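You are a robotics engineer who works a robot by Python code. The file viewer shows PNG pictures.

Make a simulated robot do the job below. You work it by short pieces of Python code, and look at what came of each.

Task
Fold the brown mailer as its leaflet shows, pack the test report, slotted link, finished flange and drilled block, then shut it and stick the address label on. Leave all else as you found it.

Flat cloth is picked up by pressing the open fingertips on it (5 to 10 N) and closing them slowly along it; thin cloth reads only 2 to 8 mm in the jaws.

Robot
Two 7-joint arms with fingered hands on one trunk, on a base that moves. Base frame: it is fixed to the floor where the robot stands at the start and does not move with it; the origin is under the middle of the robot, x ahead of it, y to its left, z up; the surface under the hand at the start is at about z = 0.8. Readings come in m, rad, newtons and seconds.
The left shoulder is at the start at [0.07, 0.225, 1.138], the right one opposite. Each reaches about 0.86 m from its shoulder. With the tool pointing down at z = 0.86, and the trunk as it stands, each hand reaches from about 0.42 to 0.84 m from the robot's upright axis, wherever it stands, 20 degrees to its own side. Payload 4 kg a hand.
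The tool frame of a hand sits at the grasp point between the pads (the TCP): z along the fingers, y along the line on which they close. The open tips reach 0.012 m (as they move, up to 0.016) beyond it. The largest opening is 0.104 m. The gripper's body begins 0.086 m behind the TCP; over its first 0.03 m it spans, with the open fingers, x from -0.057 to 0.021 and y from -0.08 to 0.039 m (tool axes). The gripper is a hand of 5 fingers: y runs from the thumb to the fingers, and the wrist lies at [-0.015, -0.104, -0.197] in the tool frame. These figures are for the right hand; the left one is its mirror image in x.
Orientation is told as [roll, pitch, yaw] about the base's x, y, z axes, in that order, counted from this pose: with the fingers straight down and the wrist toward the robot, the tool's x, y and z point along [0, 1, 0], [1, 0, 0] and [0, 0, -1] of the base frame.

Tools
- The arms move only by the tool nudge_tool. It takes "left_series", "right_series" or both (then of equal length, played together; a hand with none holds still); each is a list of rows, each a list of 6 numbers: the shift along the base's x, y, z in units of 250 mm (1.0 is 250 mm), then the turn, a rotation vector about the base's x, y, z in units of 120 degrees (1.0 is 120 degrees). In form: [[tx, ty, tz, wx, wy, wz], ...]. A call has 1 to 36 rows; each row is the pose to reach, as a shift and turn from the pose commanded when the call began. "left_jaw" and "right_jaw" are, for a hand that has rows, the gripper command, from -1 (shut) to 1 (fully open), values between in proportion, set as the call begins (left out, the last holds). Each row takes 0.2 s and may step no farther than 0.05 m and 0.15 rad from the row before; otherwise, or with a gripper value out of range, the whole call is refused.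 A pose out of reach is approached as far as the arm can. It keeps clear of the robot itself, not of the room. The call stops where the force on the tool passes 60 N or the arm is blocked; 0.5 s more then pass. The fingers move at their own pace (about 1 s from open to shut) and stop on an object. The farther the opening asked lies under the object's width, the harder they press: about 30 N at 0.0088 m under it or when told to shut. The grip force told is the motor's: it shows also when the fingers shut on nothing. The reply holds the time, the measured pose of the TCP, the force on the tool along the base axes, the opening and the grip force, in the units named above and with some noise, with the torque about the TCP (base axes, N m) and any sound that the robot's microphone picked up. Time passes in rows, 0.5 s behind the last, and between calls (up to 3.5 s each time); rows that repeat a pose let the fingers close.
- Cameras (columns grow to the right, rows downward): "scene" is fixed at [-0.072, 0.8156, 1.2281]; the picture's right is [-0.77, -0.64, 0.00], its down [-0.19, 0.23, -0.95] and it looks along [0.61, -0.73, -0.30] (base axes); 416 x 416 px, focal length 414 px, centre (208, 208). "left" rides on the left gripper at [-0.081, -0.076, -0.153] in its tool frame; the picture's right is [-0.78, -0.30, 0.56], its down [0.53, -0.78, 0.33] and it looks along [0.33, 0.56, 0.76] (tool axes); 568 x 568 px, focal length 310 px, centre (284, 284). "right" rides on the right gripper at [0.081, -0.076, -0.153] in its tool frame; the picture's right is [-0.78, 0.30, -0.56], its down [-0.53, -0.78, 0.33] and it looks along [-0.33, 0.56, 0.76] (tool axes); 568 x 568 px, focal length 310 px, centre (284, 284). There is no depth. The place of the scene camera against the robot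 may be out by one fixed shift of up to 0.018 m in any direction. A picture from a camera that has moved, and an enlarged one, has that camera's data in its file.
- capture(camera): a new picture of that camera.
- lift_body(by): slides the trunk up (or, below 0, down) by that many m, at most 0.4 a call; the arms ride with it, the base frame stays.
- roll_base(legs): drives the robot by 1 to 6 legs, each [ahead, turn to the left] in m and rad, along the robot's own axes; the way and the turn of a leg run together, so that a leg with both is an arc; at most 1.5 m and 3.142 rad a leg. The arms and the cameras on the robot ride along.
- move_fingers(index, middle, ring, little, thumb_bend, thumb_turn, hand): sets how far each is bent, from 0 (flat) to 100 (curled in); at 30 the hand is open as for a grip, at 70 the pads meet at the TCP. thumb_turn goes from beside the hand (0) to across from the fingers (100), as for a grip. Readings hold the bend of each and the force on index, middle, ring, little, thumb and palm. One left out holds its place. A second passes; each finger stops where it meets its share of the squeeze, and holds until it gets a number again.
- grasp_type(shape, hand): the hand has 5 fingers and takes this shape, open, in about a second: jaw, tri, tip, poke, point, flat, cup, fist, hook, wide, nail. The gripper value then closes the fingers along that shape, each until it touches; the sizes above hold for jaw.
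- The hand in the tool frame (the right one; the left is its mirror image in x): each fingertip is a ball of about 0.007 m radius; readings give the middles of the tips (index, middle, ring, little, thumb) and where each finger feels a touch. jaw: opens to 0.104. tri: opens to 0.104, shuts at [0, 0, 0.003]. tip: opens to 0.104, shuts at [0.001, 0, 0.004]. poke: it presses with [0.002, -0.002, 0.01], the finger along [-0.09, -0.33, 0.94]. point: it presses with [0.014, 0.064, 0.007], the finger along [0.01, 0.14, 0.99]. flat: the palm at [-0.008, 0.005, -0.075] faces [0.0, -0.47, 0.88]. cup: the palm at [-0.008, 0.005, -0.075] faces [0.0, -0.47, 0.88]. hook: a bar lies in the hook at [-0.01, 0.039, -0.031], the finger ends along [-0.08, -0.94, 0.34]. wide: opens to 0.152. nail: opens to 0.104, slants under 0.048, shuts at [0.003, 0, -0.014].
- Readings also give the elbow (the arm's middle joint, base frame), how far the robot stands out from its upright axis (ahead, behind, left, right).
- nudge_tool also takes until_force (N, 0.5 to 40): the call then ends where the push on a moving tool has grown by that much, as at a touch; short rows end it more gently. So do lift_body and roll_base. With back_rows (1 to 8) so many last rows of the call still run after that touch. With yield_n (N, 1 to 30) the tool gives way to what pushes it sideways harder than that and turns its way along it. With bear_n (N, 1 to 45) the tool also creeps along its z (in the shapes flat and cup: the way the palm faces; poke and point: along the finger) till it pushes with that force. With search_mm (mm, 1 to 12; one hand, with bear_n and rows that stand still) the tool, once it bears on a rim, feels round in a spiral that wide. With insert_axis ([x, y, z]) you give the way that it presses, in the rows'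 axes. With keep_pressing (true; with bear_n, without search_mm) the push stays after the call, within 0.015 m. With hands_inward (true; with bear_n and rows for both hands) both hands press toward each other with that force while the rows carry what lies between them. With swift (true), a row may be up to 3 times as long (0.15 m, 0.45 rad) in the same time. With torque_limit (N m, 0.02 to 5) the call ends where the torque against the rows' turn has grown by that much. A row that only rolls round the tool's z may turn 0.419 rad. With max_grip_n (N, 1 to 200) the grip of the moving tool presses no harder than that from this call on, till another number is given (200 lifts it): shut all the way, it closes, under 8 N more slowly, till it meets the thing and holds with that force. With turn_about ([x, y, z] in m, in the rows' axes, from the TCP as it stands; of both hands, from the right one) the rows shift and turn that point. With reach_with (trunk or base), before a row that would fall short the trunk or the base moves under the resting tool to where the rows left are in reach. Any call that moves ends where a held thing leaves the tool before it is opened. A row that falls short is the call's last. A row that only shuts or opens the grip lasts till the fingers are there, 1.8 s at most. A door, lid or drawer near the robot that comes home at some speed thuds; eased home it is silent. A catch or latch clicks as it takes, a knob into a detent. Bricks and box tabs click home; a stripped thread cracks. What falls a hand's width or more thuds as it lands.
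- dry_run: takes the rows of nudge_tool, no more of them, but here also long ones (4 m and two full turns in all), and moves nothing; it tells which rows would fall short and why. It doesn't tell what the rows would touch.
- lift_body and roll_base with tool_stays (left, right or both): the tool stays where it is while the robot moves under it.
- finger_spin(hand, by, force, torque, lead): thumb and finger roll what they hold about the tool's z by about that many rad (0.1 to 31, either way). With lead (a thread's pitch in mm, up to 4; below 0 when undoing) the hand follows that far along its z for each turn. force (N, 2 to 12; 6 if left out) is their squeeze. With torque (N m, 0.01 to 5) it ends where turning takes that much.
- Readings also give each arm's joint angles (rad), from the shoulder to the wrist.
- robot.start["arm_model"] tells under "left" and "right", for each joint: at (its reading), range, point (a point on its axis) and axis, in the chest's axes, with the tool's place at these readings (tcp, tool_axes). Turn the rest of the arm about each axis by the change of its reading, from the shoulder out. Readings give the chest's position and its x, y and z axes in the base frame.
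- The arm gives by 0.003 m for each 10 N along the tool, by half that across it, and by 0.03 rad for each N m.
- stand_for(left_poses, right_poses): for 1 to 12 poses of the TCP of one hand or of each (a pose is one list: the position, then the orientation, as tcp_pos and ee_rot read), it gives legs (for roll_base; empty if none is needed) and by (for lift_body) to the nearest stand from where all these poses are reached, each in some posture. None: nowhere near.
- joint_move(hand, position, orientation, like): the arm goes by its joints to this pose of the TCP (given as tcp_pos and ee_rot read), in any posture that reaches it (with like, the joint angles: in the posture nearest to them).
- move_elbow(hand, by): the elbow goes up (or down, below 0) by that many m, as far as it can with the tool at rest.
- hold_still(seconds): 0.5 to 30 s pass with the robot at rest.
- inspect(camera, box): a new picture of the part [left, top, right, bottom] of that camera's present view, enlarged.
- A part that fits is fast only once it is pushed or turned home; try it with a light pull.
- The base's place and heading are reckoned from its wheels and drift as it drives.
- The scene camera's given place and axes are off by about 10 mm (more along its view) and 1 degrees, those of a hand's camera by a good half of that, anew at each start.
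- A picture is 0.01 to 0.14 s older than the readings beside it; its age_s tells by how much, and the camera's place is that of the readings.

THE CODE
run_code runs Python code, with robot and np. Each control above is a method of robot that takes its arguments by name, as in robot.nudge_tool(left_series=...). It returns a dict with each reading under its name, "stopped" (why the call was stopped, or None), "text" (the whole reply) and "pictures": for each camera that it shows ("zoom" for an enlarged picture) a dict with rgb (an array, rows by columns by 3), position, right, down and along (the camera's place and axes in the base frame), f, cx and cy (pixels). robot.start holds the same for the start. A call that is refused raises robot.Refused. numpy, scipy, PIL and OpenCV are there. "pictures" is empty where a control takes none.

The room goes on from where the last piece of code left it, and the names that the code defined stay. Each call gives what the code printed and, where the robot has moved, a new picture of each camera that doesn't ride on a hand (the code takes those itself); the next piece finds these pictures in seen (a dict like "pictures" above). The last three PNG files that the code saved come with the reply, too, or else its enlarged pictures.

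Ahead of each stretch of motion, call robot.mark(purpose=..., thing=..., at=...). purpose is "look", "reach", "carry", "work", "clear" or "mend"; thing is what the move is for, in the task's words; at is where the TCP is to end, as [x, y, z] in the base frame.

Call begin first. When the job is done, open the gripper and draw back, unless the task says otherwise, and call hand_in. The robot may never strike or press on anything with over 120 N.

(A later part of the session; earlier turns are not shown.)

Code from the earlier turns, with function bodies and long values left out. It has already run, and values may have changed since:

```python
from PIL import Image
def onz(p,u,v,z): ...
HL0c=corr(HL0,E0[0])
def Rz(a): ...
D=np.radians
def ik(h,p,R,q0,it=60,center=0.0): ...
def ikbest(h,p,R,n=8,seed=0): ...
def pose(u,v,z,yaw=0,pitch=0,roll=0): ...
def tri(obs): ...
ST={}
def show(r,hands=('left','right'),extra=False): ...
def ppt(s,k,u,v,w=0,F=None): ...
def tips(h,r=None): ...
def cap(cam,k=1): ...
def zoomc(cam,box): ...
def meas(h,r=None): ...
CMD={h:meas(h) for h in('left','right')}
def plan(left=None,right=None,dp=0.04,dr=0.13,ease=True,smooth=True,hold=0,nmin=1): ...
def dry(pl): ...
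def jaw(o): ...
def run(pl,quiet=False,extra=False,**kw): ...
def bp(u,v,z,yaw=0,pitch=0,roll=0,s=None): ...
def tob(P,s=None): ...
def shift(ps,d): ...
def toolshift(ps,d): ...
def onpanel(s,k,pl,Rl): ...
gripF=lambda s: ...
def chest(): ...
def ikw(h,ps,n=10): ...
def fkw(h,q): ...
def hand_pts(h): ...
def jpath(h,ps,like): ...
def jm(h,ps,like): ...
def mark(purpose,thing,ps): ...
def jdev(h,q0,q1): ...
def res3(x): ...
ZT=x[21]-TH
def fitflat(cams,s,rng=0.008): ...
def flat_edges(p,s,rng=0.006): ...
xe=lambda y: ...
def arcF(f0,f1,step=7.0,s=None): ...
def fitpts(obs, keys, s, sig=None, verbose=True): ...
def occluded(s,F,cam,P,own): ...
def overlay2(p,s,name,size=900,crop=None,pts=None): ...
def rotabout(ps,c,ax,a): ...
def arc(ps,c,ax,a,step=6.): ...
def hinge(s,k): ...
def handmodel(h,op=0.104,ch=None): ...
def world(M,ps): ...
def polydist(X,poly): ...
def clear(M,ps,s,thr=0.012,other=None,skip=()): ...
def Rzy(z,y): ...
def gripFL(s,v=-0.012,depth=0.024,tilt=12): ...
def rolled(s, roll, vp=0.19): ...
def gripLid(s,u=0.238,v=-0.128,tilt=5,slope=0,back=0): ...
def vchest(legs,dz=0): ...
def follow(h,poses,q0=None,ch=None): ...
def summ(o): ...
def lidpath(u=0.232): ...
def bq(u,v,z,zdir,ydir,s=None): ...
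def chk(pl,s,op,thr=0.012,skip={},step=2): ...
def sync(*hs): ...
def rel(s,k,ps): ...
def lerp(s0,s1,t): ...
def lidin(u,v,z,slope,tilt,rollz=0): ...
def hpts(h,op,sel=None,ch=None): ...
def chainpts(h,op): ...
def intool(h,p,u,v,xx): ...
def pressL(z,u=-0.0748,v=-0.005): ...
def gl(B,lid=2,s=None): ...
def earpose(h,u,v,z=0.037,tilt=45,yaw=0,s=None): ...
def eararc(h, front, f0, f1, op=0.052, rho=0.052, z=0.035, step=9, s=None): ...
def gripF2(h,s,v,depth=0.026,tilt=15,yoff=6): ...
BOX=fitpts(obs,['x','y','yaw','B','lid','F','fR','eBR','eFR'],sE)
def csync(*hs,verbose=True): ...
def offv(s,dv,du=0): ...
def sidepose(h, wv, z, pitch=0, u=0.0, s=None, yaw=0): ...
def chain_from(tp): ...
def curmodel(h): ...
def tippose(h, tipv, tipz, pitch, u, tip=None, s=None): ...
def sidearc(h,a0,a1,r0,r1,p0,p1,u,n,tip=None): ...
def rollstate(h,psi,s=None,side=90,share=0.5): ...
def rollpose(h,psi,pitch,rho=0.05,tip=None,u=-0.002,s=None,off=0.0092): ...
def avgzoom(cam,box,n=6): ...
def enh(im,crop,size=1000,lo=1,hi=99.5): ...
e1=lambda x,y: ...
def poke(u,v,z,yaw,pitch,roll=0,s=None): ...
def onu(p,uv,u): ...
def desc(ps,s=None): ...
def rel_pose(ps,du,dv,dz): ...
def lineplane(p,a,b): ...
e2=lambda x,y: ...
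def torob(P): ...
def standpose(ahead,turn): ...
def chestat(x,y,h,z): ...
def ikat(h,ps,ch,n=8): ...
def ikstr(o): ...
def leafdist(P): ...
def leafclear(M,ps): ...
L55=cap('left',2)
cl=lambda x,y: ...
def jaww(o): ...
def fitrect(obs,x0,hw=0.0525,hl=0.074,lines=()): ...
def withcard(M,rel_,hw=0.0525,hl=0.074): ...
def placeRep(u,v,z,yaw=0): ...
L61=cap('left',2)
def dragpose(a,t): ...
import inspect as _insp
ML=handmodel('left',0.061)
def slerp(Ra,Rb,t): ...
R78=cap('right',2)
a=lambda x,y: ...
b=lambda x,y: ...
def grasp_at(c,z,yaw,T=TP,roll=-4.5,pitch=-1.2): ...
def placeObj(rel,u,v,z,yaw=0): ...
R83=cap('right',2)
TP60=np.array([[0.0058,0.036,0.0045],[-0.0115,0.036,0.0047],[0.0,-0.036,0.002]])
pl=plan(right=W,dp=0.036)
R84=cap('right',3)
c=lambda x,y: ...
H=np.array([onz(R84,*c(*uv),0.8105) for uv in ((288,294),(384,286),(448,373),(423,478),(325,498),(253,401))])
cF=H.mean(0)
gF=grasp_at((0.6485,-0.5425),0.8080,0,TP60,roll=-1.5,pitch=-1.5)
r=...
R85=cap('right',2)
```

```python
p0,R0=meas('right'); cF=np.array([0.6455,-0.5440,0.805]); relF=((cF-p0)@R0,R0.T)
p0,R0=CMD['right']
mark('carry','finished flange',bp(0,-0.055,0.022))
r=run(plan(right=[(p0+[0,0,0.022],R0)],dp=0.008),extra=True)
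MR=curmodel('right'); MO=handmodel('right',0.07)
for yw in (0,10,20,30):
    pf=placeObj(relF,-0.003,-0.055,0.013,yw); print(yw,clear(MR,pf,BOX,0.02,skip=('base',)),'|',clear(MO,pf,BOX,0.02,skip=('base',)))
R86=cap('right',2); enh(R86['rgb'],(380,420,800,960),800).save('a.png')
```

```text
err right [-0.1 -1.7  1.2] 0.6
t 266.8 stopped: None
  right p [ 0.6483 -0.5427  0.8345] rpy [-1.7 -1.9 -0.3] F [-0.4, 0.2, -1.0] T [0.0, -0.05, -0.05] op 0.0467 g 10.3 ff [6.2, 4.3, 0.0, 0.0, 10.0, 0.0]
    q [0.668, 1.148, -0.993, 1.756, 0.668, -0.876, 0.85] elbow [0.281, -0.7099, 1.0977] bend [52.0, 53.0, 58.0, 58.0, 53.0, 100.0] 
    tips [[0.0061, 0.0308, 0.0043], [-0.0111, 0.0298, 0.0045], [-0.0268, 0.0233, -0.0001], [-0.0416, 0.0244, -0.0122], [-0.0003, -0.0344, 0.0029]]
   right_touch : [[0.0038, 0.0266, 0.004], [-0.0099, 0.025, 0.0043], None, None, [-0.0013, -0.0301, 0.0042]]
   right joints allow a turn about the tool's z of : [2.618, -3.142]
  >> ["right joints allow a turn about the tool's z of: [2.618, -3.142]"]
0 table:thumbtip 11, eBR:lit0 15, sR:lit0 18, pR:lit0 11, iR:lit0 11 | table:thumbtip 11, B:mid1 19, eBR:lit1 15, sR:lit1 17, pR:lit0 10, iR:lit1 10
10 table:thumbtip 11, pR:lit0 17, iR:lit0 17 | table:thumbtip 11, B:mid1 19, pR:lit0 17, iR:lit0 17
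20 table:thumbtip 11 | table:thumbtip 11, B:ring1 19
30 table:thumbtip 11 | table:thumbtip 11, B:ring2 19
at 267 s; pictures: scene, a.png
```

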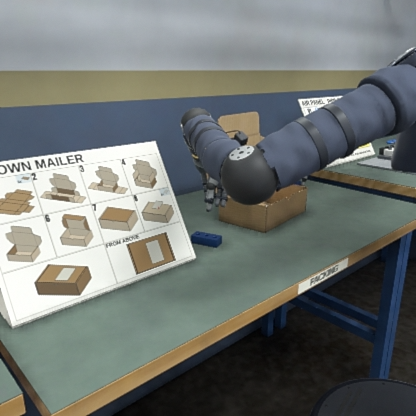

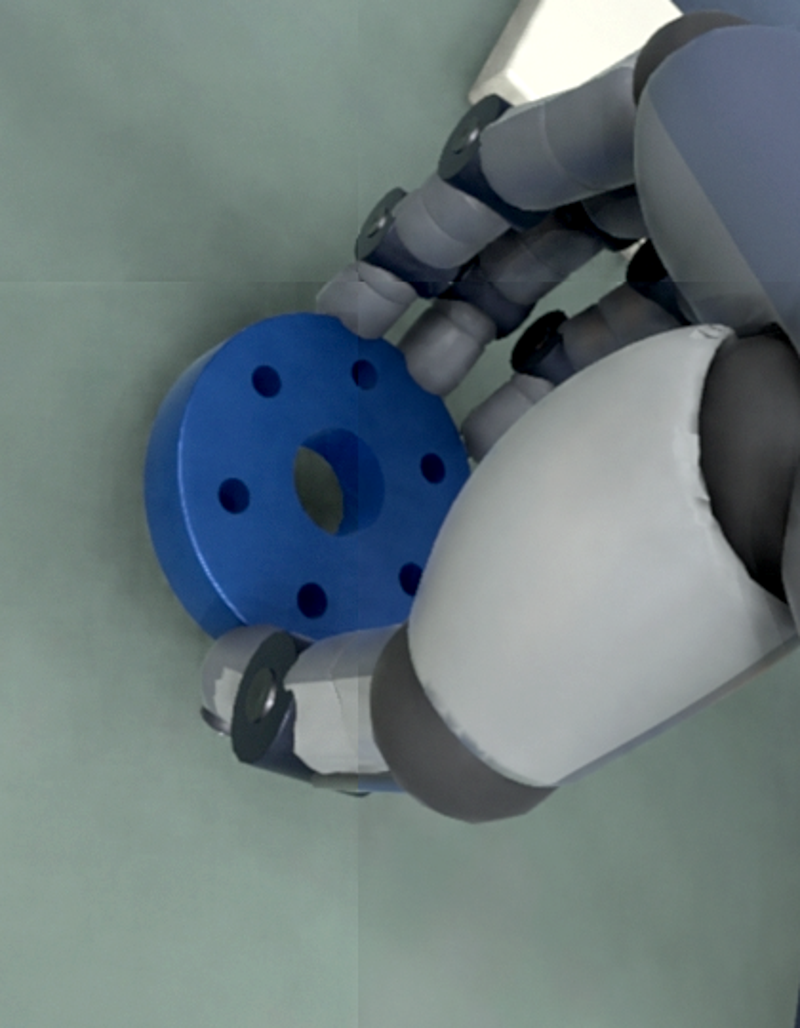

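```python
L86=cap('left',4); enh(L86['rgb'],(1080,1260,1540,1620),920).save('a.png')
print(L86['position'],L55['position'],L61['position'],L55['rgb'].shape, HL0c['position'] if 'HL0c' in globals() else None)
S86=zoomc('scene',[180,220,230,260]) if False else None
```

```text
[0.4604 0.0679 1.0723] [0.462  0.0671 1.0725] [0.4636 0.0683 1.0698] (1136, 1136, 3) [ 0.4587 -0.1644  1.2267]
at 267 s; pictures: a.png
```

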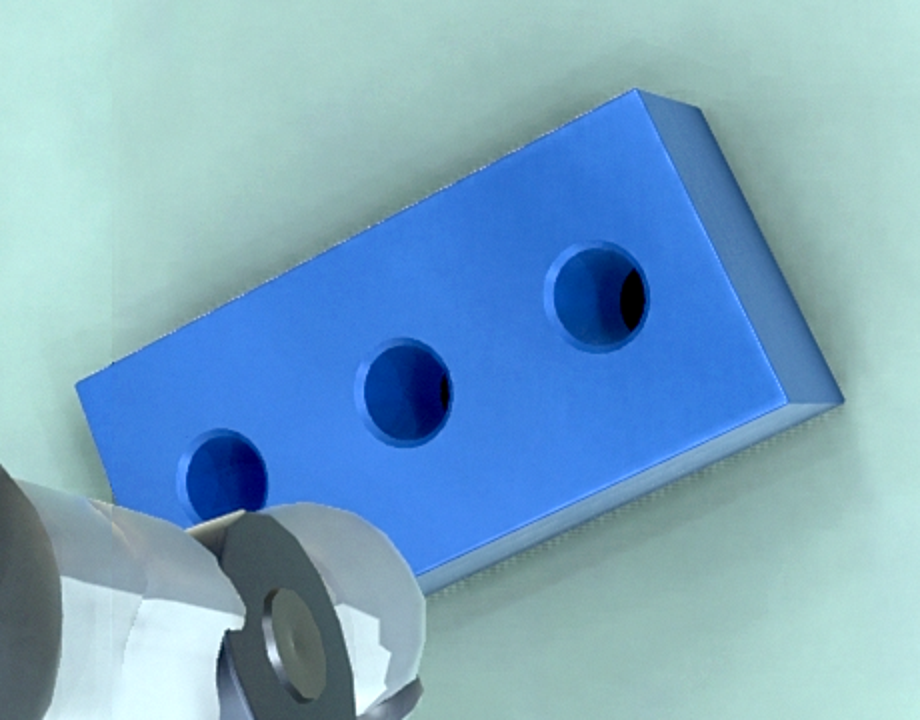

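```python
c=lambda x,y:(1080+x/2,1260+y/2)
B1=onz(L86,*c(700,108),ZT); B2=onz(L86,*c(845,402),ZT); print(B1,B2)
for h in (0.018,0.020,0.022,0.024):
    T_=[onz(L86,*c(*uv),ZT+h) for uv in ((637,89),(787,403),(76,386),(404,392))]; print(h,np.round(T_,4).tolist())
```

```text
[0.5389 0.0249 0.7999] [0.5303 0.0584 0.7999]
0.018 [[0.5399, 0.0244, 0.8179], [0.5314, 0.0582, 0.8179], [0.6131, 0.0435, 0.8179], [0.5722, 0.0506, 0.8179]]
0.02 [[0.5393, 0.0247, 0.8199], [0.5308, 0.0583, 0.8199], [0.6119, 0.0437, 0.8199], [0.5713, 0.0508, 0.8199]]
0.022 [[0.5386, 0.0251, 0.8219], [0.5302, 0.0583, 0.8219], [0.6107, 0.0439, 0.8219], [0.5704, 0.0509, 0.8219]]
0.024 [[0.538, 0.0254, 0.8239], [0.5297, 0.0584, 0.8239], [0.6095, 0.0441, 0.8239], [0.5696, 0.0511, 0.8239]]
at 267 s; pictures: none, as the robot has not moved
```

```python
cB=np.array([0.5706,0.0509,0.8107]); aB=14.7
for pit in (-8,-5,-2):
    Rg=pose(0,0,0,aB-90,pit)[1]; TB=np.array([[-0.006,0.023,0.004],[0.011,0.023,0.0045],[0.027,0.023,0],[0,-0.023,0.003]])
    pg=np.array([cB[0],cB[1],0.8135])-Rg@np.array([0.005,0,0.0035]); gB=(pg,Rg)
    relB=((cB-pg)@Rg,Rg.T@Rz(D(aB))); pfB=placeObj(relB,-0.003,0.060,0.0187)
    print(pit,pg.round(4),(TB@Rg.T+pg)[:,2].round(4),leafclear(handmodel('left',0.061),gB),clear(handmodel('left',0.05),pfB,BOX,0.02,skip=('base',)),summ(follow('left',[gB]))[0],ikw('left',pfB)[1:3])
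```

```text
Traceback (most recent call last):
  File "code202", line 7, in <module>
    print(pit,pg.round(4),(TB@Rg.T+pg)[:,2].round(4),leafclear(handmodel('left',0.061),gB),clear(handmodel('left',0.05),pfB,BOX,0.02,skip=('base',)),summ(follow('left',[gB]))[0],ikw('left',pfB)[1:3])
                                                                                                                                                     ~~~~^^^^^^^^^^^^^^^^^^^^^
  File "code40", line 71, in summ
    def summ(o): return 'margin %.2f err %.4f step %.2f'%(min(a[2] for a in o),max(a[1] for a in o),np.abs(np.diff([a[0] for a in o],axis=0)).max()),o[0][0].round(2),o[-1][0].round(2)
                                                                                                    ~~~~~~~~~~~~~~~~~~~~~~~~~~~~~~~~~~~~~~~~~~~~~^^
ValueError: zero-size array to reduction operation maximum which has no identity
at 267 s; pictures: none, as the robot has not moved
```

```python
for pit in (-8,-5,-2):
    Rg=pose(0,0,0,aB-90,pit)[1]; TB=np.array([[-0.006,0.023,0.004],[0.011,0.023,0.0045],[0.027,0.023,0],[0,-0.023,0.003]])
    pg=np.array([cB[0],cB[1],0.8125])-Rg@np.array([0.005,0,0.0035]); gB=(pg,Rg)
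    relB=((cB-pg)@Rg,Rg.T@Rz(D(aB))); pfB=placeObj(relB,-0.003,0.060,0.0187)
    print(pit,pg.round(4),(TB@Rg.T+pg)[:,2].round(4),leafclear(handmodel('left',0.061),gB),clear(handmodel('left',0.05),pfB,BOX,0.02,skip=('base',)))
    pl=plan(left=[gB,(pg+[0,-0.02,0.1],Rg),(pfB[0]+[0,0,0.1],pfB[1]),pfB]); print('   ',summ(follow('left',pl['left'])))
```

```text
-8 [0.5659 0.0492 0.816 ] [0.8088 0.8083 0.8128 0.8162] ('wrist', np.float64(0.027)) table:midtip 9, eFL:thumb2 17, sL:thumb2 17, pL:thumb1 16, iL:thumb2 11
    ('margin 0.72 err 0.0000 step 0.10', array([ 0.88,  0.86, -0.95,  1.7 ,  1.48, -1.29, -0.72]), array([ 1.04,  0.38, -1.32,  1.45,  1.39, -1.14, -0.68]))
-5 [0.5658 0.0493 0.816 ] [0.81   0.8095 0.814  0.815 ] ('wrist', np.float64(0.024)) table:midtip 10, eFL:thumb2 16, eBL:thumb2 19, sL:thumb2 16, pL:thumb1 13, iL:thumb2 9
    ('margin 0.72 err 0.0000 step 0.10', array([ 0.87,  0.86, -0.95,  1.7 ,  1.49, -1.28, -0.73]), array([ 1.  ,  0.4 , -1.28,  1.46,  1.41, -1.12, -0.73]))
-2 [0.5658 0.0495 0.816 ] [0.8112 0.8107 0.8152 0.8138] ('wrist', np.float64(0.021)) table:midtip 12, eFL:thumb2 15, eBL:thumb2 18, sL:thumb2 15, pL:thumb1 11, iL:thumb2 8
    ('margin 0.73 err 0.0000 step 0.12', array([ 0.87,  0.86, -0.94,  1.7 ,  1.49, -1.28, -0.74]), array([ 0.97,  0.41, -1.24,  1.46,  1.43, -1.1 , -0.77]))
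at 267 s; pictures: none, as the robot has not moved
```

```python
Rg=pose(0,0,0,aB-90,-4)[1]; pg=np.array([cB[0],cB[1],0.8145])-Rg@np.array([0.005,0,0.0035]); gB=(pg,Rg)
pf=placeObj(relF,-0.003,-0.056,0.013,10); pm=placeObj(relF,-0.003,-0.056,0.026,10); ph=placeObj(relF,-0.008,-0.061,0.10,10)
p0,R0=CMD['right']
W=[(np.array([0.622,-0.515,0.885]),slerp(R0,pf[1],0.25)),(np.array([0.585,-0.43,0.918]),slerp(R0,pf[1],0.6)),(np.array([0.572,-0.335,0.92]),pf[1]),ph,pm]
csync('left')
pl=plan(right=W,left=[(pg+[-0.002,-0.004,0.04],Rg),gB],dp=0.03)
MC=withcard(MR,relF,0.022,0.022)
chk(pl,BOX,{'left':ML,'right':MC},0.016,step=1)
print([leafclear(ML,p_)[1] for p_ in pl['left']][::2])
```

```text
cmd-meas left [ 0.9 -0.1 -0.6] [-1.   0.2 -0.6]
   left 12 table:midtip 12
   left 13 table:midtip 7
   left 14 table:midtip 4
left 15 rows ('margin 0.70 err 0.0000 step 0.04', array([ 0.9 ,  0.87, -0.94,  1.72,  1.51, -1.31, -0.71]), array([ 0.81,  0.84, -1.01,  1.53,  1.55, -1.13, -0.95]))
right 15 rows ('margin 0.32 err 0.0000 step 0.09', array([ 0.68,  1.16, -0.98,  1.79,  0.7 , -0.9 ,  0.83]), array([ 0.88,  0.7 , -1.34,  2.  ,  0.37, -1.32,  1.2 ]))
[np.float64(0.069), np.float64(0.061), np.float64(0.054), np.float64(0.046), np.float64(0.039), np.float64(0.033), np.float64(0.027), np.float64(0.023)]
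at 267 s; pictures: scene
```

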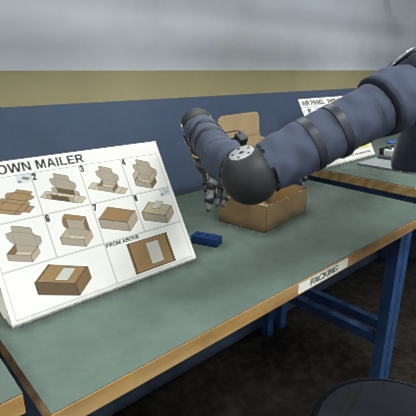

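```python
mark('carry','finished flange',pf)
r=run(pl,extra=True)
if not r['stopped'] and r['right_gripper_force']>6:
    pe=(pf[0]-[0,0,0.004],pf[1])
    r=run(plan(right=[pe],dp=0.005,ease=False),until_force=3,extra=True)
    print(tob(tips('right')).round(4))
R87=cap('right',2); Image.fromarray(R87['rgb']).save('a.png'); L87=cap('left',2); Image.fromarray(L87['rgb']).save('b.png')
```

```text
err left [0.8 0.8 0.7] 1.0
  err right [-0.8 -0.6  0.8] 0.4
t 270.3 stopped: None
  left p [0.5666 0.0502 0.8187] rpy [  0.2   4.8 -74.8] F [-0.4, 0.0, -0.1] T [-0.03, 0.0, 0.02] op 0.0612 g 0.0 ff [0.0, 0.0, 0.0, 0.0, 0.0, 0.0]
    q [0.735, 0.808, -0.894, 1.541, 1.471, -1.192, -0.929] elbow [0.2726, 0.261, 1.0392] bend [46.0, 47.0, 46.0, 47.0, 47.0, 100.0] 
    tips [[-0.0054, 0.0377, 0.0041], [0.012, 0.0367, 0.0043], [0.0285, 0.0375, -0.0003], [0.0419, 0.0391, -0.0132], [0.0001, -0.0378, 0.0017]]
  right p [ 0.5762 -0.2814  0.836 ] rpy [-1.9 -2.  11.2] F [-0.1, 0.2, -0.3] T [-0.02, 0.01, -0.01] op 0.047 g 9.2 ff [5.8, 4.0, 0.1, 0.0, 9.6, 0.1]
    q [0.74, 0.668, -1.18, 2.009, 0.318, -1.361, 1.087] elbow [0.3593, -0.6021, 1.0126] bend [52.0, 52.0, 58.0, 58.0, 53.0, 100.0] 
    tips [[0.0061, 0.0308, 0.0043], [-0.0111, 0.0298, 0.0045], [-0.0268, 0.0233, -0.0001], [-0.0416, 0.0244, -0.0122], [-0.0008, -0.0351, 0.0034]]
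   right_touch : [[0.0048, 0.0274, 0.0041], [-0.0098, 0.0248, 0.0042], None, None, [-0.0018, -0.0306, 0.0029]]
   left joints allow a turn about the tool's z of : [2.443, -2.443]
   right joints allow a turn about the tool's z of : [0.873, -4.014]
  >> ["left joints allow a turn about the tool's z of: [2.443, -2.443]", "right joints allow a turn about the tool's z of: [0.873, -4.014]"]
  resync right 0.0025 0.007
t 271.8 stopped: stopped in row 4 (right hand): the force on the tool changed by as much as was asked; the commanded pose now lies on the row's line, as far along as the tool got
  right p [ 0.5759 -0.2814  0.8204] rpy [-1.9 -2.  11.1] F [0.1, 0.6, 0.7] T [-0.03, 0.03, -0.03] op 0.0471 g 9.7 ff [5.3, 3.9, 0.0, 0.0, 9.9, 0.0]
    q [0.716, 0.663, -1.189, 1.981, 0.291, -1.328, 1.091] elbow [0.3509, -0.6011, 1.0069] bend [52.0, 52.0, 58.0, 58.0, 54.0, 100.0] 
    tips [[0.0061, 0.0308, 0.0043], [-0.0111, 0.0298, 0.0045], [-0.0268, 0.0233, -0.0001], [-0.0416, 0.0244, -0.0122], [-0.0008, -0.0351, 0.0034]]
   right_touch : [[0.0037, 0.0259, 0.0041], [-0.0105, 0.0252, 0.0044], None, None, [-0.0008, -0.0296, 0.0039]]
   right joints allow a turn about the tool's z of : [1.92, -3.84]
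  >> ["right joints allow a turn about the tool's z of: [1.92, -3.84]", "stopped in row 4 (right hand): the force on the tool changed by as much as was asked; the commanded pose now lies on the row's line, as far along as the tool got"]
[[ 0.0271 -0.0431  0.0171]
 [ 0.029  -0.0602  0.0174]
 [ 0.0251 -0.0766  0.0223]
 [ 0.0282 -0.0907  0.0349]
 [-0.0367 -0.0611  0.0159]]
at 272 s; pictures: scene, a.png, b.png
```

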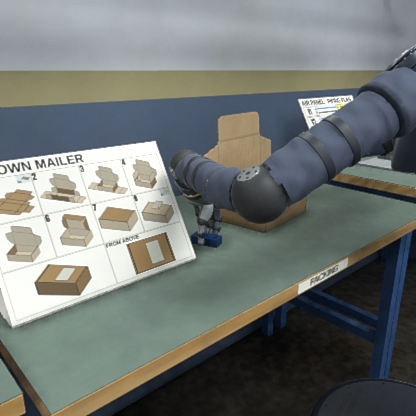

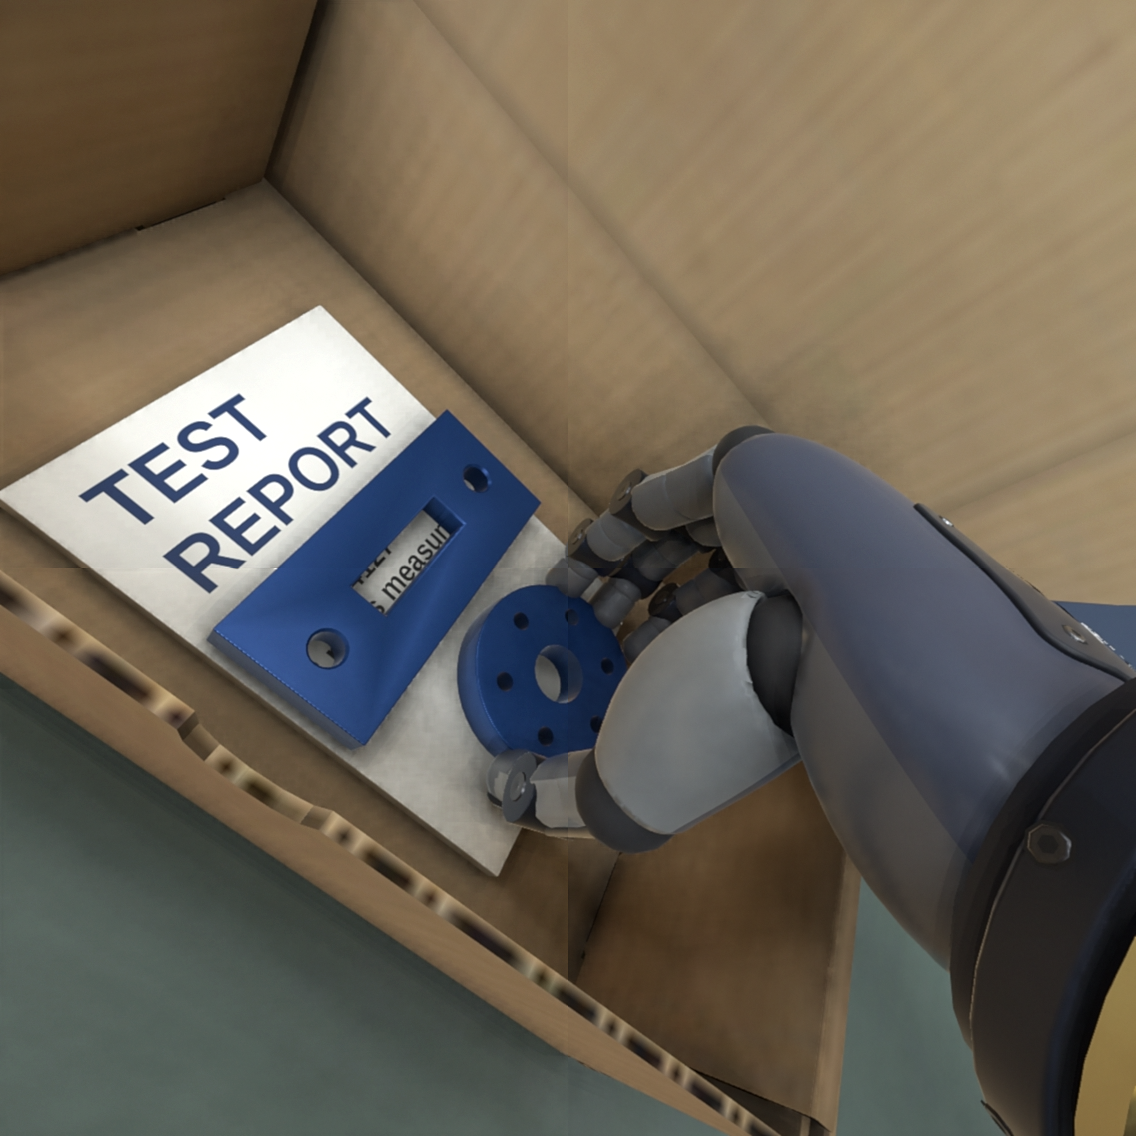

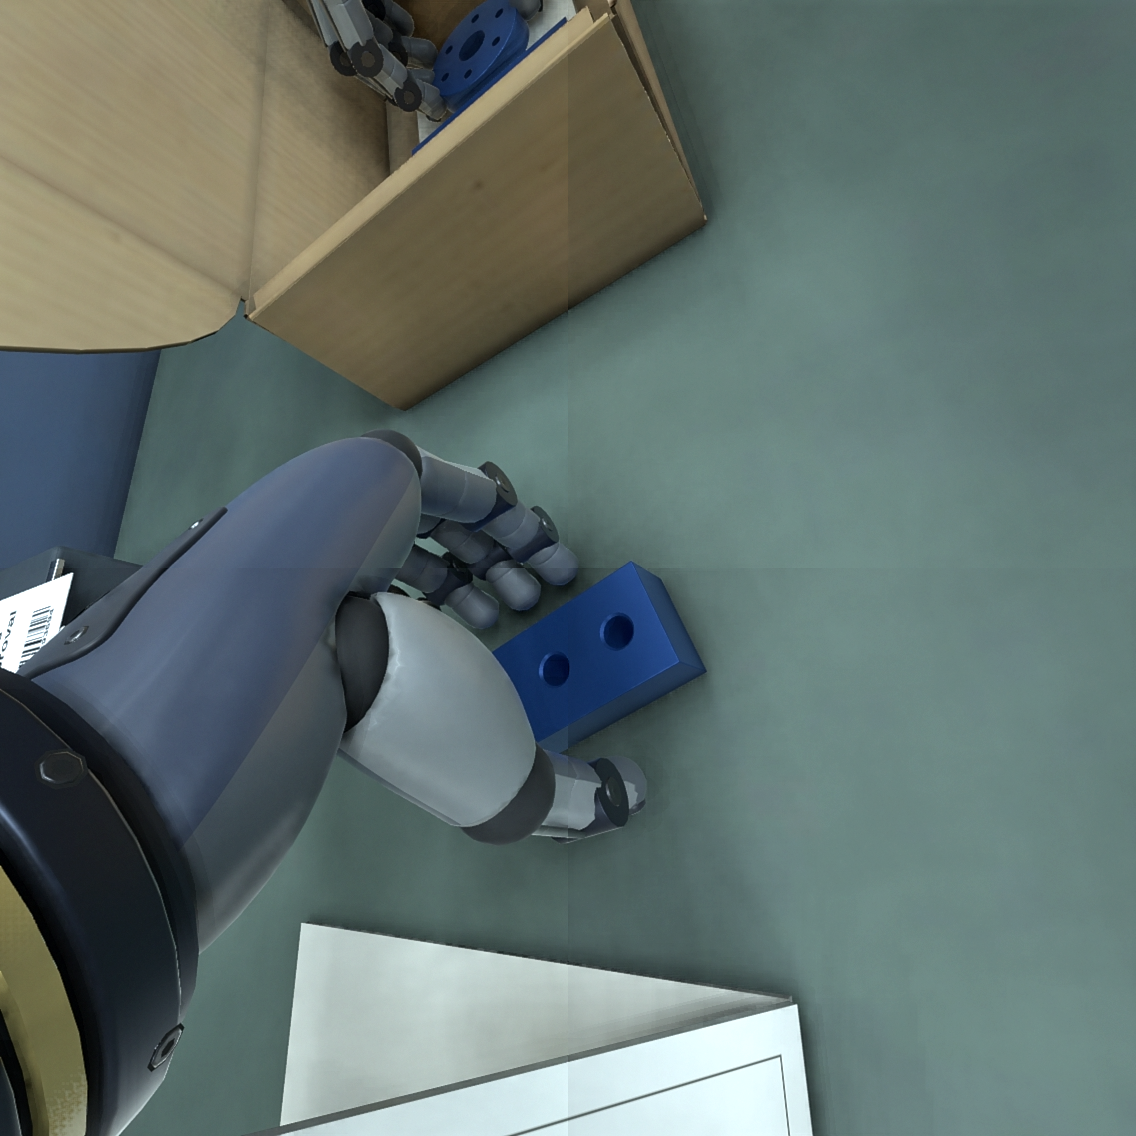

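```python
p0,R0=CMD['right']
up=(p0+[-0.002,-0.003,0.085],R0)
mark('clear','finished flange',up)
pr=plan(right=[(p0+[0,0,0.05],R0),up],dp=0.03)['right']
pl={'right':[CMD['right']]*3+pr}; pl['left']=[CMD['left']]*len(pl['right'])
r=run(pl,right_jaw=jaww(0.072),left_jaw=jaww(0.022),max_grip_n=14,extra=True)
R88=cap('right',2); Image.fromarray(R88['rgb']).save('a.png'); L88=cap('left',2); enh(L88['rgb'],(380,420,800,900),700).save('b.png')
```

```text
err right [ 0.2 -0.8  0.9] 0.1
  err left [0.8 1.  0.5] 1.0
t 274.3 stopped: None
  right p [ 0.5741 -0.2852  0.9063] rpy [-1.8 -1.9 11.1] F [-0.3, 0.3, 0.2] T [-0.01, -0.03, 0.03] op 0.0736 g 0.1 ff [0.0, 0.0, 0.1, 0.0, 0.0, 0.1]
    q [0.827, 0.679, -1.086, 2.124, 0.452, -1.522, 1.045] elbow [0.3745, -0.6032, 1.0347] bend [42.0, 42.0, 43.0, 42.0, 41.0, 99.0] 
    tips [[0.0066, 0.0429, 0.0048], [-0.0109, 0.043, 0.0038], [-0.0286, 0.0427, 0.0003], [-0.0428, 0.0453, -0.0132], [-0.0004, -0.0432, 0.0035]]
  left p [0.5666 0.0504 0.8185] rpy [  0.2   4.8 -74.8] F [-0.1, -0.1, -0.6] T [-0.02, 0.01, 0.02] op 0.0297 g 14.6 ff [7.6, 3.2, 1.9, 0.0, 12.7, 0.0]
    q [0.735, 0.808, -0.892, 1.541, 1.471, -1.192, -0.929] elbow [0.2726, 0.261, 1.0392] bend [59.0, 59.0, 60.0, 64.0, 58.0, 100.0] 
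    tips [[-0.0046, 0.0219, 0.0044], [0.0121, 0.0222, 0.0043], [0.0269, 0.0208, 0.0], [0.0413, 0.0168, -0.0114], [-0.0004, -0.023, 0.0028]]
   left_touch : [[-0.0067, 0.0169, 0.0037], [0.0115, 0.0159, 0.0039], [0.0272, 0.016, 0.0011], None, [0.0002, -0.0183, 0.0021]]
   left joints allow a turn about the tool's z of : [2.443, -2.443]
   right joints allow a turn about the tool's z of : [0.698, -4.014]
  >> ["left joints allow a turn about the tool's z of: [2.443, -2.443]", "right joints allow a turn about the tool's z of: [0.698, -4.014]"]
at 274 s; pictures: scene, a.png, b.png
```

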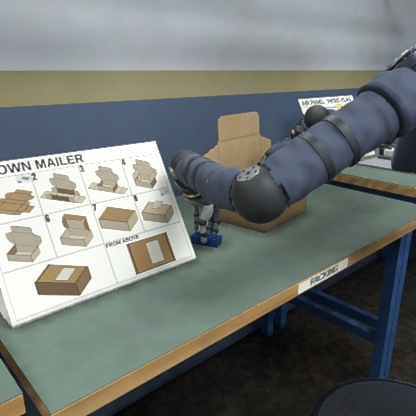

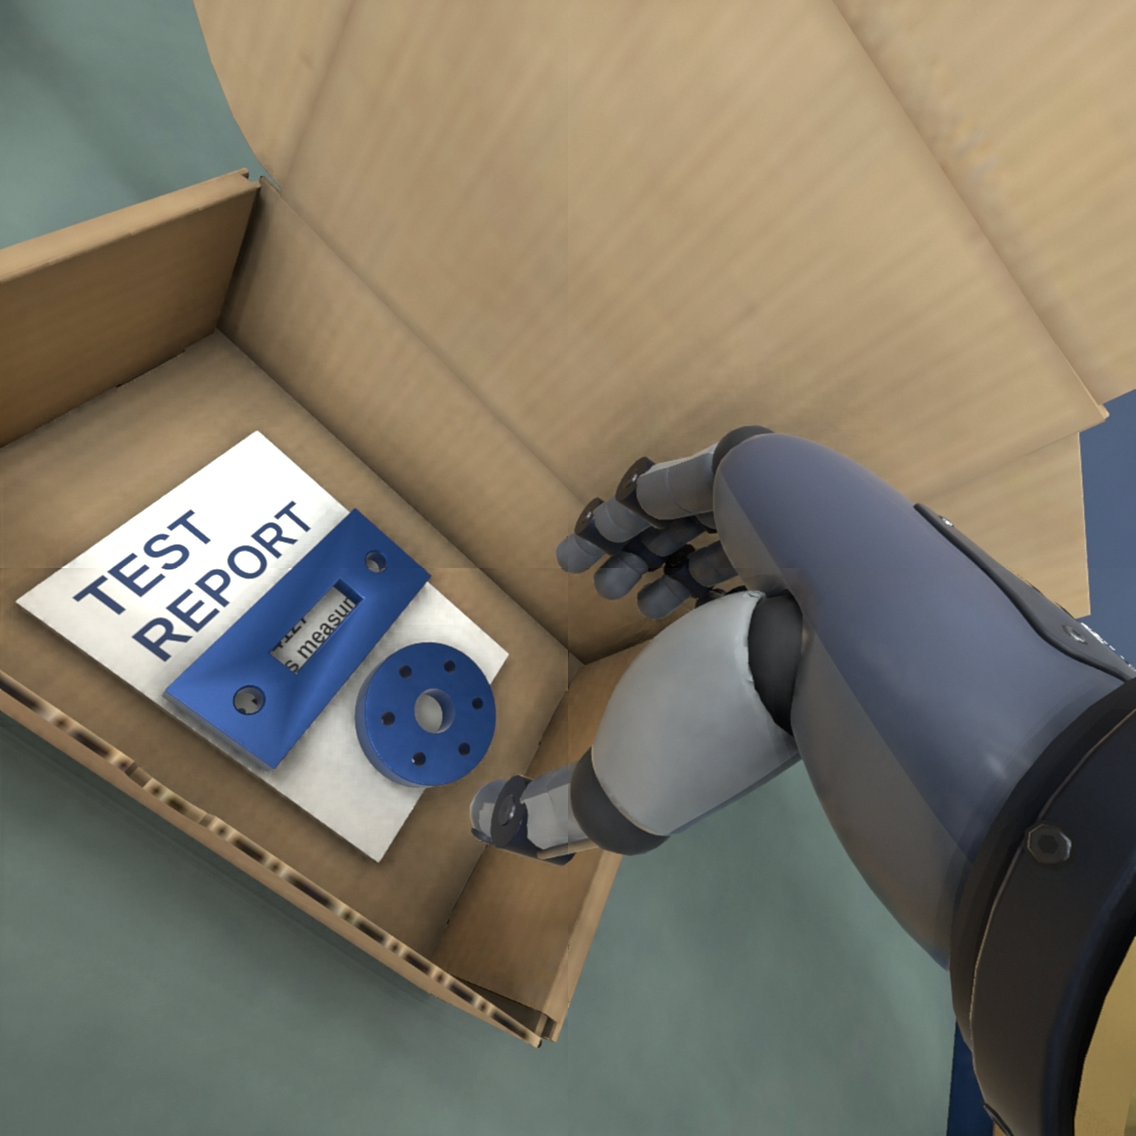

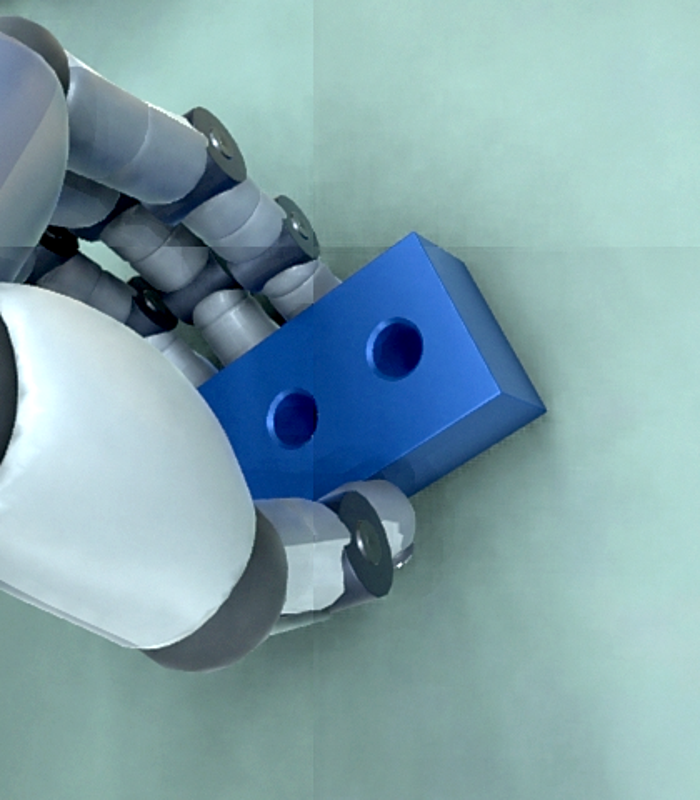

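```python
c=lambda x,y:(380+x*0.6,420+y*0.6)
A_=onz(L88,*c(415,232),0.8214); B_=onz(L88,*c(499,393),0.8214); H1=onz(L88,*c(395,348),0.8214); H2=onz(L88,*c(294,419),0.8214); print(A_,B_,H1,H2,np.degrees(np.arctan2(*(H2-H1)[[1,0]])))
p0,R0=meas('left'); cB=np.array([H2[0],H2[1],0.8107]); relB=((cB-p0)@R0,R0.T@Rz(D(15.2))); print(relB[0])
pf=placeObj(relB,-0.003,0.060,0.0185); pm=placeObj(relB,-0.003,0.060,0.031); ph=placeObj(relB,-0.008,0.066,0.108)
p0,R0=CMD['left']
WL=[(p0+[-0.003,-0.006,0.04],R0),(np.array([0.56,0.005,0.905]),slerp(R0,pf[1],0.3)),(np.array([0.56,-0.085,0.925]),slerp(R0,pf[1],0.8)),ph,pm]
stg=bp(-0.01,-0.035,0.305,8,12)
p0,R0=CMD['right']
WR=[(np.array([0.552,-0.295,1.0]),slerp(R0,stg[1],0.4)),stg]
pl=plan(left=WL,right=WR,dp=0.028)
MB=withcard(curmodel('left'),(relB[0]+relB[1]@[0,0,-0.008],relB[1]),0.0375,0.017)
chk(pl,BOX,{'left':MB,'right':curmodel('right')},0.016,step=1)
print([float(leafclear(MB,p_)[1]) for p_ in pl['left']][:6])
```

```text
[0.5407 0.0224 0.8214] [0.5309 0.0552 0.8214] [0.5485 0.0425 0.8214] [0.5715 0.0501 0.8214] 18.329974079030272
[0.0046 0.0022 0.0077]
   left 0 table:card 12
   left 11 pL:thumb2 15, iL:thumb2 15
   left 12 pL:thumb1 13, iL:thumb1 13
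   left 13 pL:thumb1 12, iL:thumb1 12
left 14 rows ('margin 0.73 err 0.0000 step 0.07', array([ 0.76,  0.83, -0.9 ,  1.57,  1.5 , -1.2 , -0.92]), array([ 1.03,  0.42, -1.28,  1.49,  1.42, -1.13, -0.71]))
right 14 rows ('margin 0.18 err 0.0000 step 0.09', array([ 0.89,  0.71, -1.15,  2.15,  0.48, -1.51,  1.1 ]), array([ 1.82,  0.73, -1.58,  2.27,  0.96, -1.48,  1.49]))
[0.03, 0.045, 0.062, 0.079, 0.096, 0.107]
at 274 s; pictures: none, as the robot has not moved
```

```python
FL={'left':dict(T=np.array([0.003,0.104,-0.022]),d=np.array([0,0.8,0.6])),'right':dict(T=np.array([-0.003,0.104,-0.022]),d=np.array([0,0.8,0.6]))}
def flatpose(h,P,f,n,back=0.0,off=0.0,s=None):
    # P,f,n in box frame; point 'back' behind tip centre along the finger and 'off' toward the pad is put at P
    s=s or BOX; Rb=Rz(D(s['yaw'])); f=np.array(f,float); f/=np.linalg.norm(f); n=np.array(n,float); n-=f*(n@f); n/=np.linalg.norm(n)
    d=FL[h]['d']; m=np.array([0,-d[2],d[1]]); A=np.c_[d,m,np.cross(d,m)]; Bm=np.c_[f,n,np.cross(f,n)]; R=Rb@Bm@A.T
    loc=FL[h]['T']-back*d+off*m
    return np.array([s['x'],s['y'],ZT])+Rb@np.array(P)-R@loc,R
def sidepose(h,P,toe=25,down=20,back=0,off=0):
    sg=1 if h=='right' else -1
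    f=np.array([np.cos(D(toe))*np.cos(D(down)),sg*np.sin(D(toe)),-np.cos(D(toe))*np.sin(D(down))])
    return flatpose(h,P,f,[0,sg,0],back,off)
def toppose(h,P,slant=25,yaw=0,back=0,off=0):
    f=Rz(D(yaw))@np.array([np.cos(D(slant)),0,-np.sin(D(slant))]); return flatpose(h,P,f,[0,0,-1],back,off)
def fp(k,a,b,w=0,**kw):
    s=dict(BOX); s.update(kw); return tob(ppt(s,k,a,b,w))
c0,C0=chest(); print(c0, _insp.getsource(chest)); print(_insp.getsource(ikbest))
def ikat(h,ps,dx=0,dz=0,q0=None):
    c=c0+C0@[dx,0,dz]; q,e,m,P=ik(h,C0.T@(ps[0]-c),C0.T@ps[1],np.array(q0 if q0 is not None else ST[h+'_joint angles']),center=0.1); return q,e,m
tk0=toppose('right',fp('tk',0.3825,-0.02),25,8,0.025,0.008); tk1=toppose('right',fp('tk',0.365,-0.02,tk=110),25,8,0,0.009)
for dx,dz in ((0,0),(0,0.1),(-0.08,0),(-0.08,0.08),(-0.15,0.0)):
    out=[]
    for h,ps in (('right',tk0),('right',tk1)):
        q,e,m=ikat(h,ps,dx,dz); out.append('%.3f/%.2f'%(e,m))
    for dn in (15,35):
        for h,kk,sg in (('right','fR',-1),('left','fL',1)):
            q=None
            for ps in (sidepose(h,fp(kk,0.265,sg*0.1807),25,dn,0.02,0.008),sidepose(h,fp(kk,0.265,sg*0.16,**{kk:93}),25,dn,0,0.009),sidepose(h,fp(kk,0.265,sg*0.16,lid=60,**{kk:93}),25,dn,0,0.009)):
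                q,e,m=ikat(h,ps,dx,dz,q); out.append('%.3f/%.2f'%(e,m))
            out.append('|')
    print(dx,dz,' '.join(out))
```

```text
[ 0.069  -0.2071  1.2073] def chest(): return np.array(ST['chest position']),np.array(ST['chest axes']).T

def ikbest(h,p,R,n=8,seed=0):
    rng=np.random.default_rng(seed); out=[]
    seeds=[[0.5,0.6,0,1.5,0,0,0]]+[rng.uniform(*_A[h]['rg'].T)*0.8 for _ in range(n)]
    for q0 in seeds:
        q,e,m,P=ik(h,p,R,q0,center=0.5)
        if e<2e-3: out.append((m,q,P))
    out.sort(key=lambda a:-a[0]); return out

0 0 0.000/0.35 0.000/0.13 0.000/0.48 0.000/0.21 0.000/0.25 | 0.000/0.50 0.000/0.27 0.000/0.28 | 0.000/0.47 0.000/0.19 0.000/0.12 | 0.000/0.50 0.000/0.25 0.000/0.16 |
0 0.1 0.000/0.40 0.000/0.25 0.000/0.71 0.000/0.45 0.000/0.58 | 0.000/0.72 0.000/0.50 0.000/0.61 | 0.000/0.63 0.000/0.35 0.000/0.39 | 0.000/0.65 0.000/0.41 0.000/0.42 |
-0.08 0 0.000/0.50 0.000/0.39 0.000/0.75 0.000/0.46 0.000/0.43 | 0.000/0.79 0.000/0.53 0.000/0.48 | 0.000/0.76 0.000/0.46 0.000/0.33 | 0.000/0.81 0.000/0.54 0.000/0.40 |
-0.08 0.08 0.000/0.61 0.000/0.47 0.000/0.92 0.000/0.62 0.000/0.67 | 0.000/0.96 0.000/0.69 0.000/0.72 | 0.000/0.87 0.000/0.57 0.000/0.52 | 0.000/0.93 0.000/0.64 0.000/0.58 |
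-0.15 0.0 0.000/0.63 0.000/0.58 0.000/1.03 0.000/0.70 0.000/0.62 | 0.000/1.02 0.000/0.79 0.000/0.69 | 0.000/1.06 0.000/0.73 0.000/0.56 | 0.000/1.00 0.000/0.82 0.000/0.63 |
at 274 s; pictures: none, as the robot has not moved
```

```python
mark('carry','drilled block',pf)
r=robot.lift_body(by=0.09); show(r,extra=True); csync('left','right')
print(r['chest position'])
relB=(np.array([0.0046,-0.0005,0.0077]),meas('left')[1].T@Rz(D(17.3)))
pf=placeObj(relB,-0.003,0.060,0.0185); pm=placeObj(relB,-0.003,0.060,0.031); ph=placeObj(relB,-0.008,0.066,0.108)
p0,R0=CMD['left']
WL=[(np.array([0.56,-0.02,0.922]),slerp(R0,pf[1],0.4)),(np.array([0.56,-0.10,0.926]),slerp(R0,pf[1],0.85)),ph,pm]
pl=plan(left=WL,right=[stg],dp=0.028)
chk(pl,BOX,{'left':MB,'right':curmodel('right')},0.016,step=1)
```

```text
t 276.0 stopped: None
  left p [0.5664 0.0508 0.908 ] rpy [  0.2   4.8 -74.9] F [-0.5, -0.1, -1.0] T [0.01, 0.01, 0.01] op 0.0291 g 13.7 ff [7.1, 4.2, 1.8, 0.0, 13.0, 0.0]
    q [0.735, 0.808, -0.894, 1.541, 1.471, -1.192, -0.929] elbow [0.2718, 0.2611, 1.1286] bend [59.0, 59.0, 59.0, 64.0, 58.0, 100.0] 
    tips [[-0.0057, 0.0213, 0.0049], [0.0108, 0.0228, 0.0036], [0.0274, 0.0226, -0.0001], [0.0413, 0.0168, -0.0114], [-0.0004, -0.023, 0.0028]]
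  right p [ 0.5735 -0.2852  0.994 ] rpy [-1.9 -1.9 11.1] F [0.0, -0.8, 1.1] T [0.03, -0.06, 0.04] op 0.0736 g 0.0 ff [0.0, 0.0, 0.0, 0.0, 0.0, 0.0]
    q [0.841, 0.684, -1.101, 2.122, 0.459, -1.517, 1.056] elbow [0.3747, -0.6038, 1.1232] bend [42.0, 42.0, 43.0, 42.0, 41.0, 99.0] 
    tips [[0.0066, 0.0429, 0.0048], [-0.0109, 0.043, 0.0038], [-0.0286, 0.0427, 0.0003], [-0.0428, 0.0453, -0.0132], [-0.0004, -0.0432, 0.0035]]
   left_touch : [[-0.006, 0.017, 0.0031], [0.0105, 0.0168, 0.0038], [0.0283, 0.0164, 0.0008], None, [0.0006, -0.018, 0.0017]]
  cmd-meas left [ 0.1 -0.   0.7] [-0.5 -0.   0.2]
  cmd-meas right [0.5 0.1 2.1] [ 0.2 -0.1  0.1]
[0.0683, -0.2084, 1.2944]
   left 10 pL:thumb1 15, iL:thumb1 15
   left 11 pL:thumb1 14, iL:thumb1 14
left 12 rows ('margin 0.73 err 0.0000 step 0.07', array([ 0.76,  0.8 , -0.92,  1.56,  1.48, -1.19, -0.91]), array([ 0.86,  0.33, -1.23,  1.28,  1.35, -1.08, -0.92]))
right 12 rows ('margin 0.23 err 0.0000 step 0.07', array([ 0.91,  0.7 , -1.16,  2.13,  0.48, -1.51,  1.11]), array([ 1.46,  0.73, -1.52,  2.29,  0.64, -1.52,  1.48]))
at 276 s; pictures: scene
```

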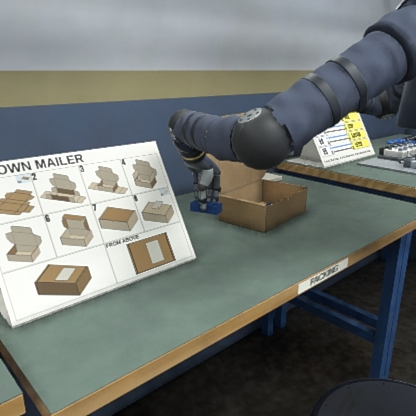

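```python
r=run(pl,extra=True)
if not r['stopped'] and r['left_gripper_force']>6:
    pe=(pf[0]-[0,0,0.004],pf[1])
    r=run(plan(left=[pe],dp=0.005,ease=False),until_force=3,extra=True)
    print(tob(tips('left')).round(4))
R89=cap('right',2); overlay2(R89,BOX,'a.png',1136); L89=cap('left',2); Image.fromarray(L89['rgb']).save('b.png')
```

```text
err left [-1.  -0.7 -0.3] 0.5
  err right [ 0.4  1.4 -1. ] 0.4
t 278.9 stopped: None
  left p [ 0.5671 -0.169   0.8382] rpy [  0.4   5.2 -91.1] F [-0.1, 0.8, -1.2] T [0.02, 0.02, 0.02] op 0.0291 g 13.9 ff [7.1, 4.1, 1.7, 0.0, 13.1, 0.1]
    q [0.785, 0.291, -1.101, 1.286, 1.244, -1.152, -0.941] elbow [0.3477, 0.1189, 1.0767] bend [59.0, 58.0, 59.0, 64.0, 58.0, 100.0] 
    tips [[-0.0057, 0.0213, 0.0049], [0.0108, 0.0228, 0.0036], [0.0274, 0.0226, -0.0001], [0.0413, 0.0168, -0.0114], [0.001, -0.023, 0.0025]]
  right p [ 0.5683 -0.261   1.1039] rpy [  0.1 -11.7   9.1] F [-0.3, 0.2, 0.0] T [-0.01, -0.06, -0.01] op 0.0736 g 0.0 ff [0.0, 0.0, 0.0, 0.1, 0.1, 0.1]
    q [0.984, 0.607, -1.019, 2.283, 0.457, -1.74, 1.134] elbow [0.4075, -0.5791, 1.1513] bend [42.0, 42.0, 43.0, 42.0, 41.0, 99.0] 
    tips [[0.0066, 0.0429, 0.0048], [-0.0109, 0.043, 0.0038], [-0.0286, 0.0427, 0.0003], [-0.0428, 0.0453, -0.0132], [-0.0004, -0.0432, 0.0035]]
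   left_touch : [[-0.005, 0.0171, 0.0037], [0.0114, 0.0172, 0.005], [0.0273, 0.0155, 0.0004], None, [0.0006, -0.0177, 0.0018]]
   left joints allow a turn about the tool's z of : [1.222, -2.269]
   right joints allow a turn about the tool's z of : [0.349, -4.363]
  >> ["left joints allow a turn about the tool's z of: [1.222, -2.269]", "right joints allow a turn about the tool's z of: [0.349, -4.363]"]
  resync left 0.0046 0.008
t 280.4 stopped: stopped in row 4 (left hand): the force on the tool changed by as much as was asked; the commanded pose now lies on the row's line, as far along as the tool got
  left p [ 0.5683 -0.1691  0.8266] rpy [  0.4   5.2 -91.1] F [0.3, 0.3, -0.3] T [0.02, 0.01, 0.01] op 0.0296 g 13.4 ff [7.7, 4.6, 1.3, 0.0, 13.4, 0.0]
    q [0.775, 0.279, -1.103, 1.248, 1.244, -1.134, -0.969] elbow [0.3457, 0.1154, 1.0734] bend [59.0, 59.0, 59.0, 64.0, 57.0, 100.0] 
    tips [[-0.006, 0.0216, 0.0036], [0.0109, 0.0213, 0.0027], [0.0284, 0.0216, -0.0001], [0.0413, 0.0168, -0.0114], [0.0, -0.0239, 0.0024]]
   left_touch : [[-0.0062, 0.0176, 0.0035], [0.0113, 0.0162, 0.0036], [0.0287, 0.0158, 0.0012], None, [0.0006, -0.0188, 0.0023]]
   left joints allow a turn about the tool's z of : [1.222, -2.094]
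  >> ["left joints allow a turn about the tool's z of: [1.222, -2.094]", "stopped in row 4 (left hand): the force on the tool changed by as much as was asked; the commanded pose now lies on the row's line, as far along as the tool got"]
[[-0.0143  0.0373  0.0211]
 [ 0.0025  0.0368  0.0222]
 [ 0.02    0.0355  0.025 ]
 [ 0.033   0.0388  0.0368]
 [-0.0065  0.0822  0.0264]]
at 280 s; pictures: scene, a.png, b.png
```

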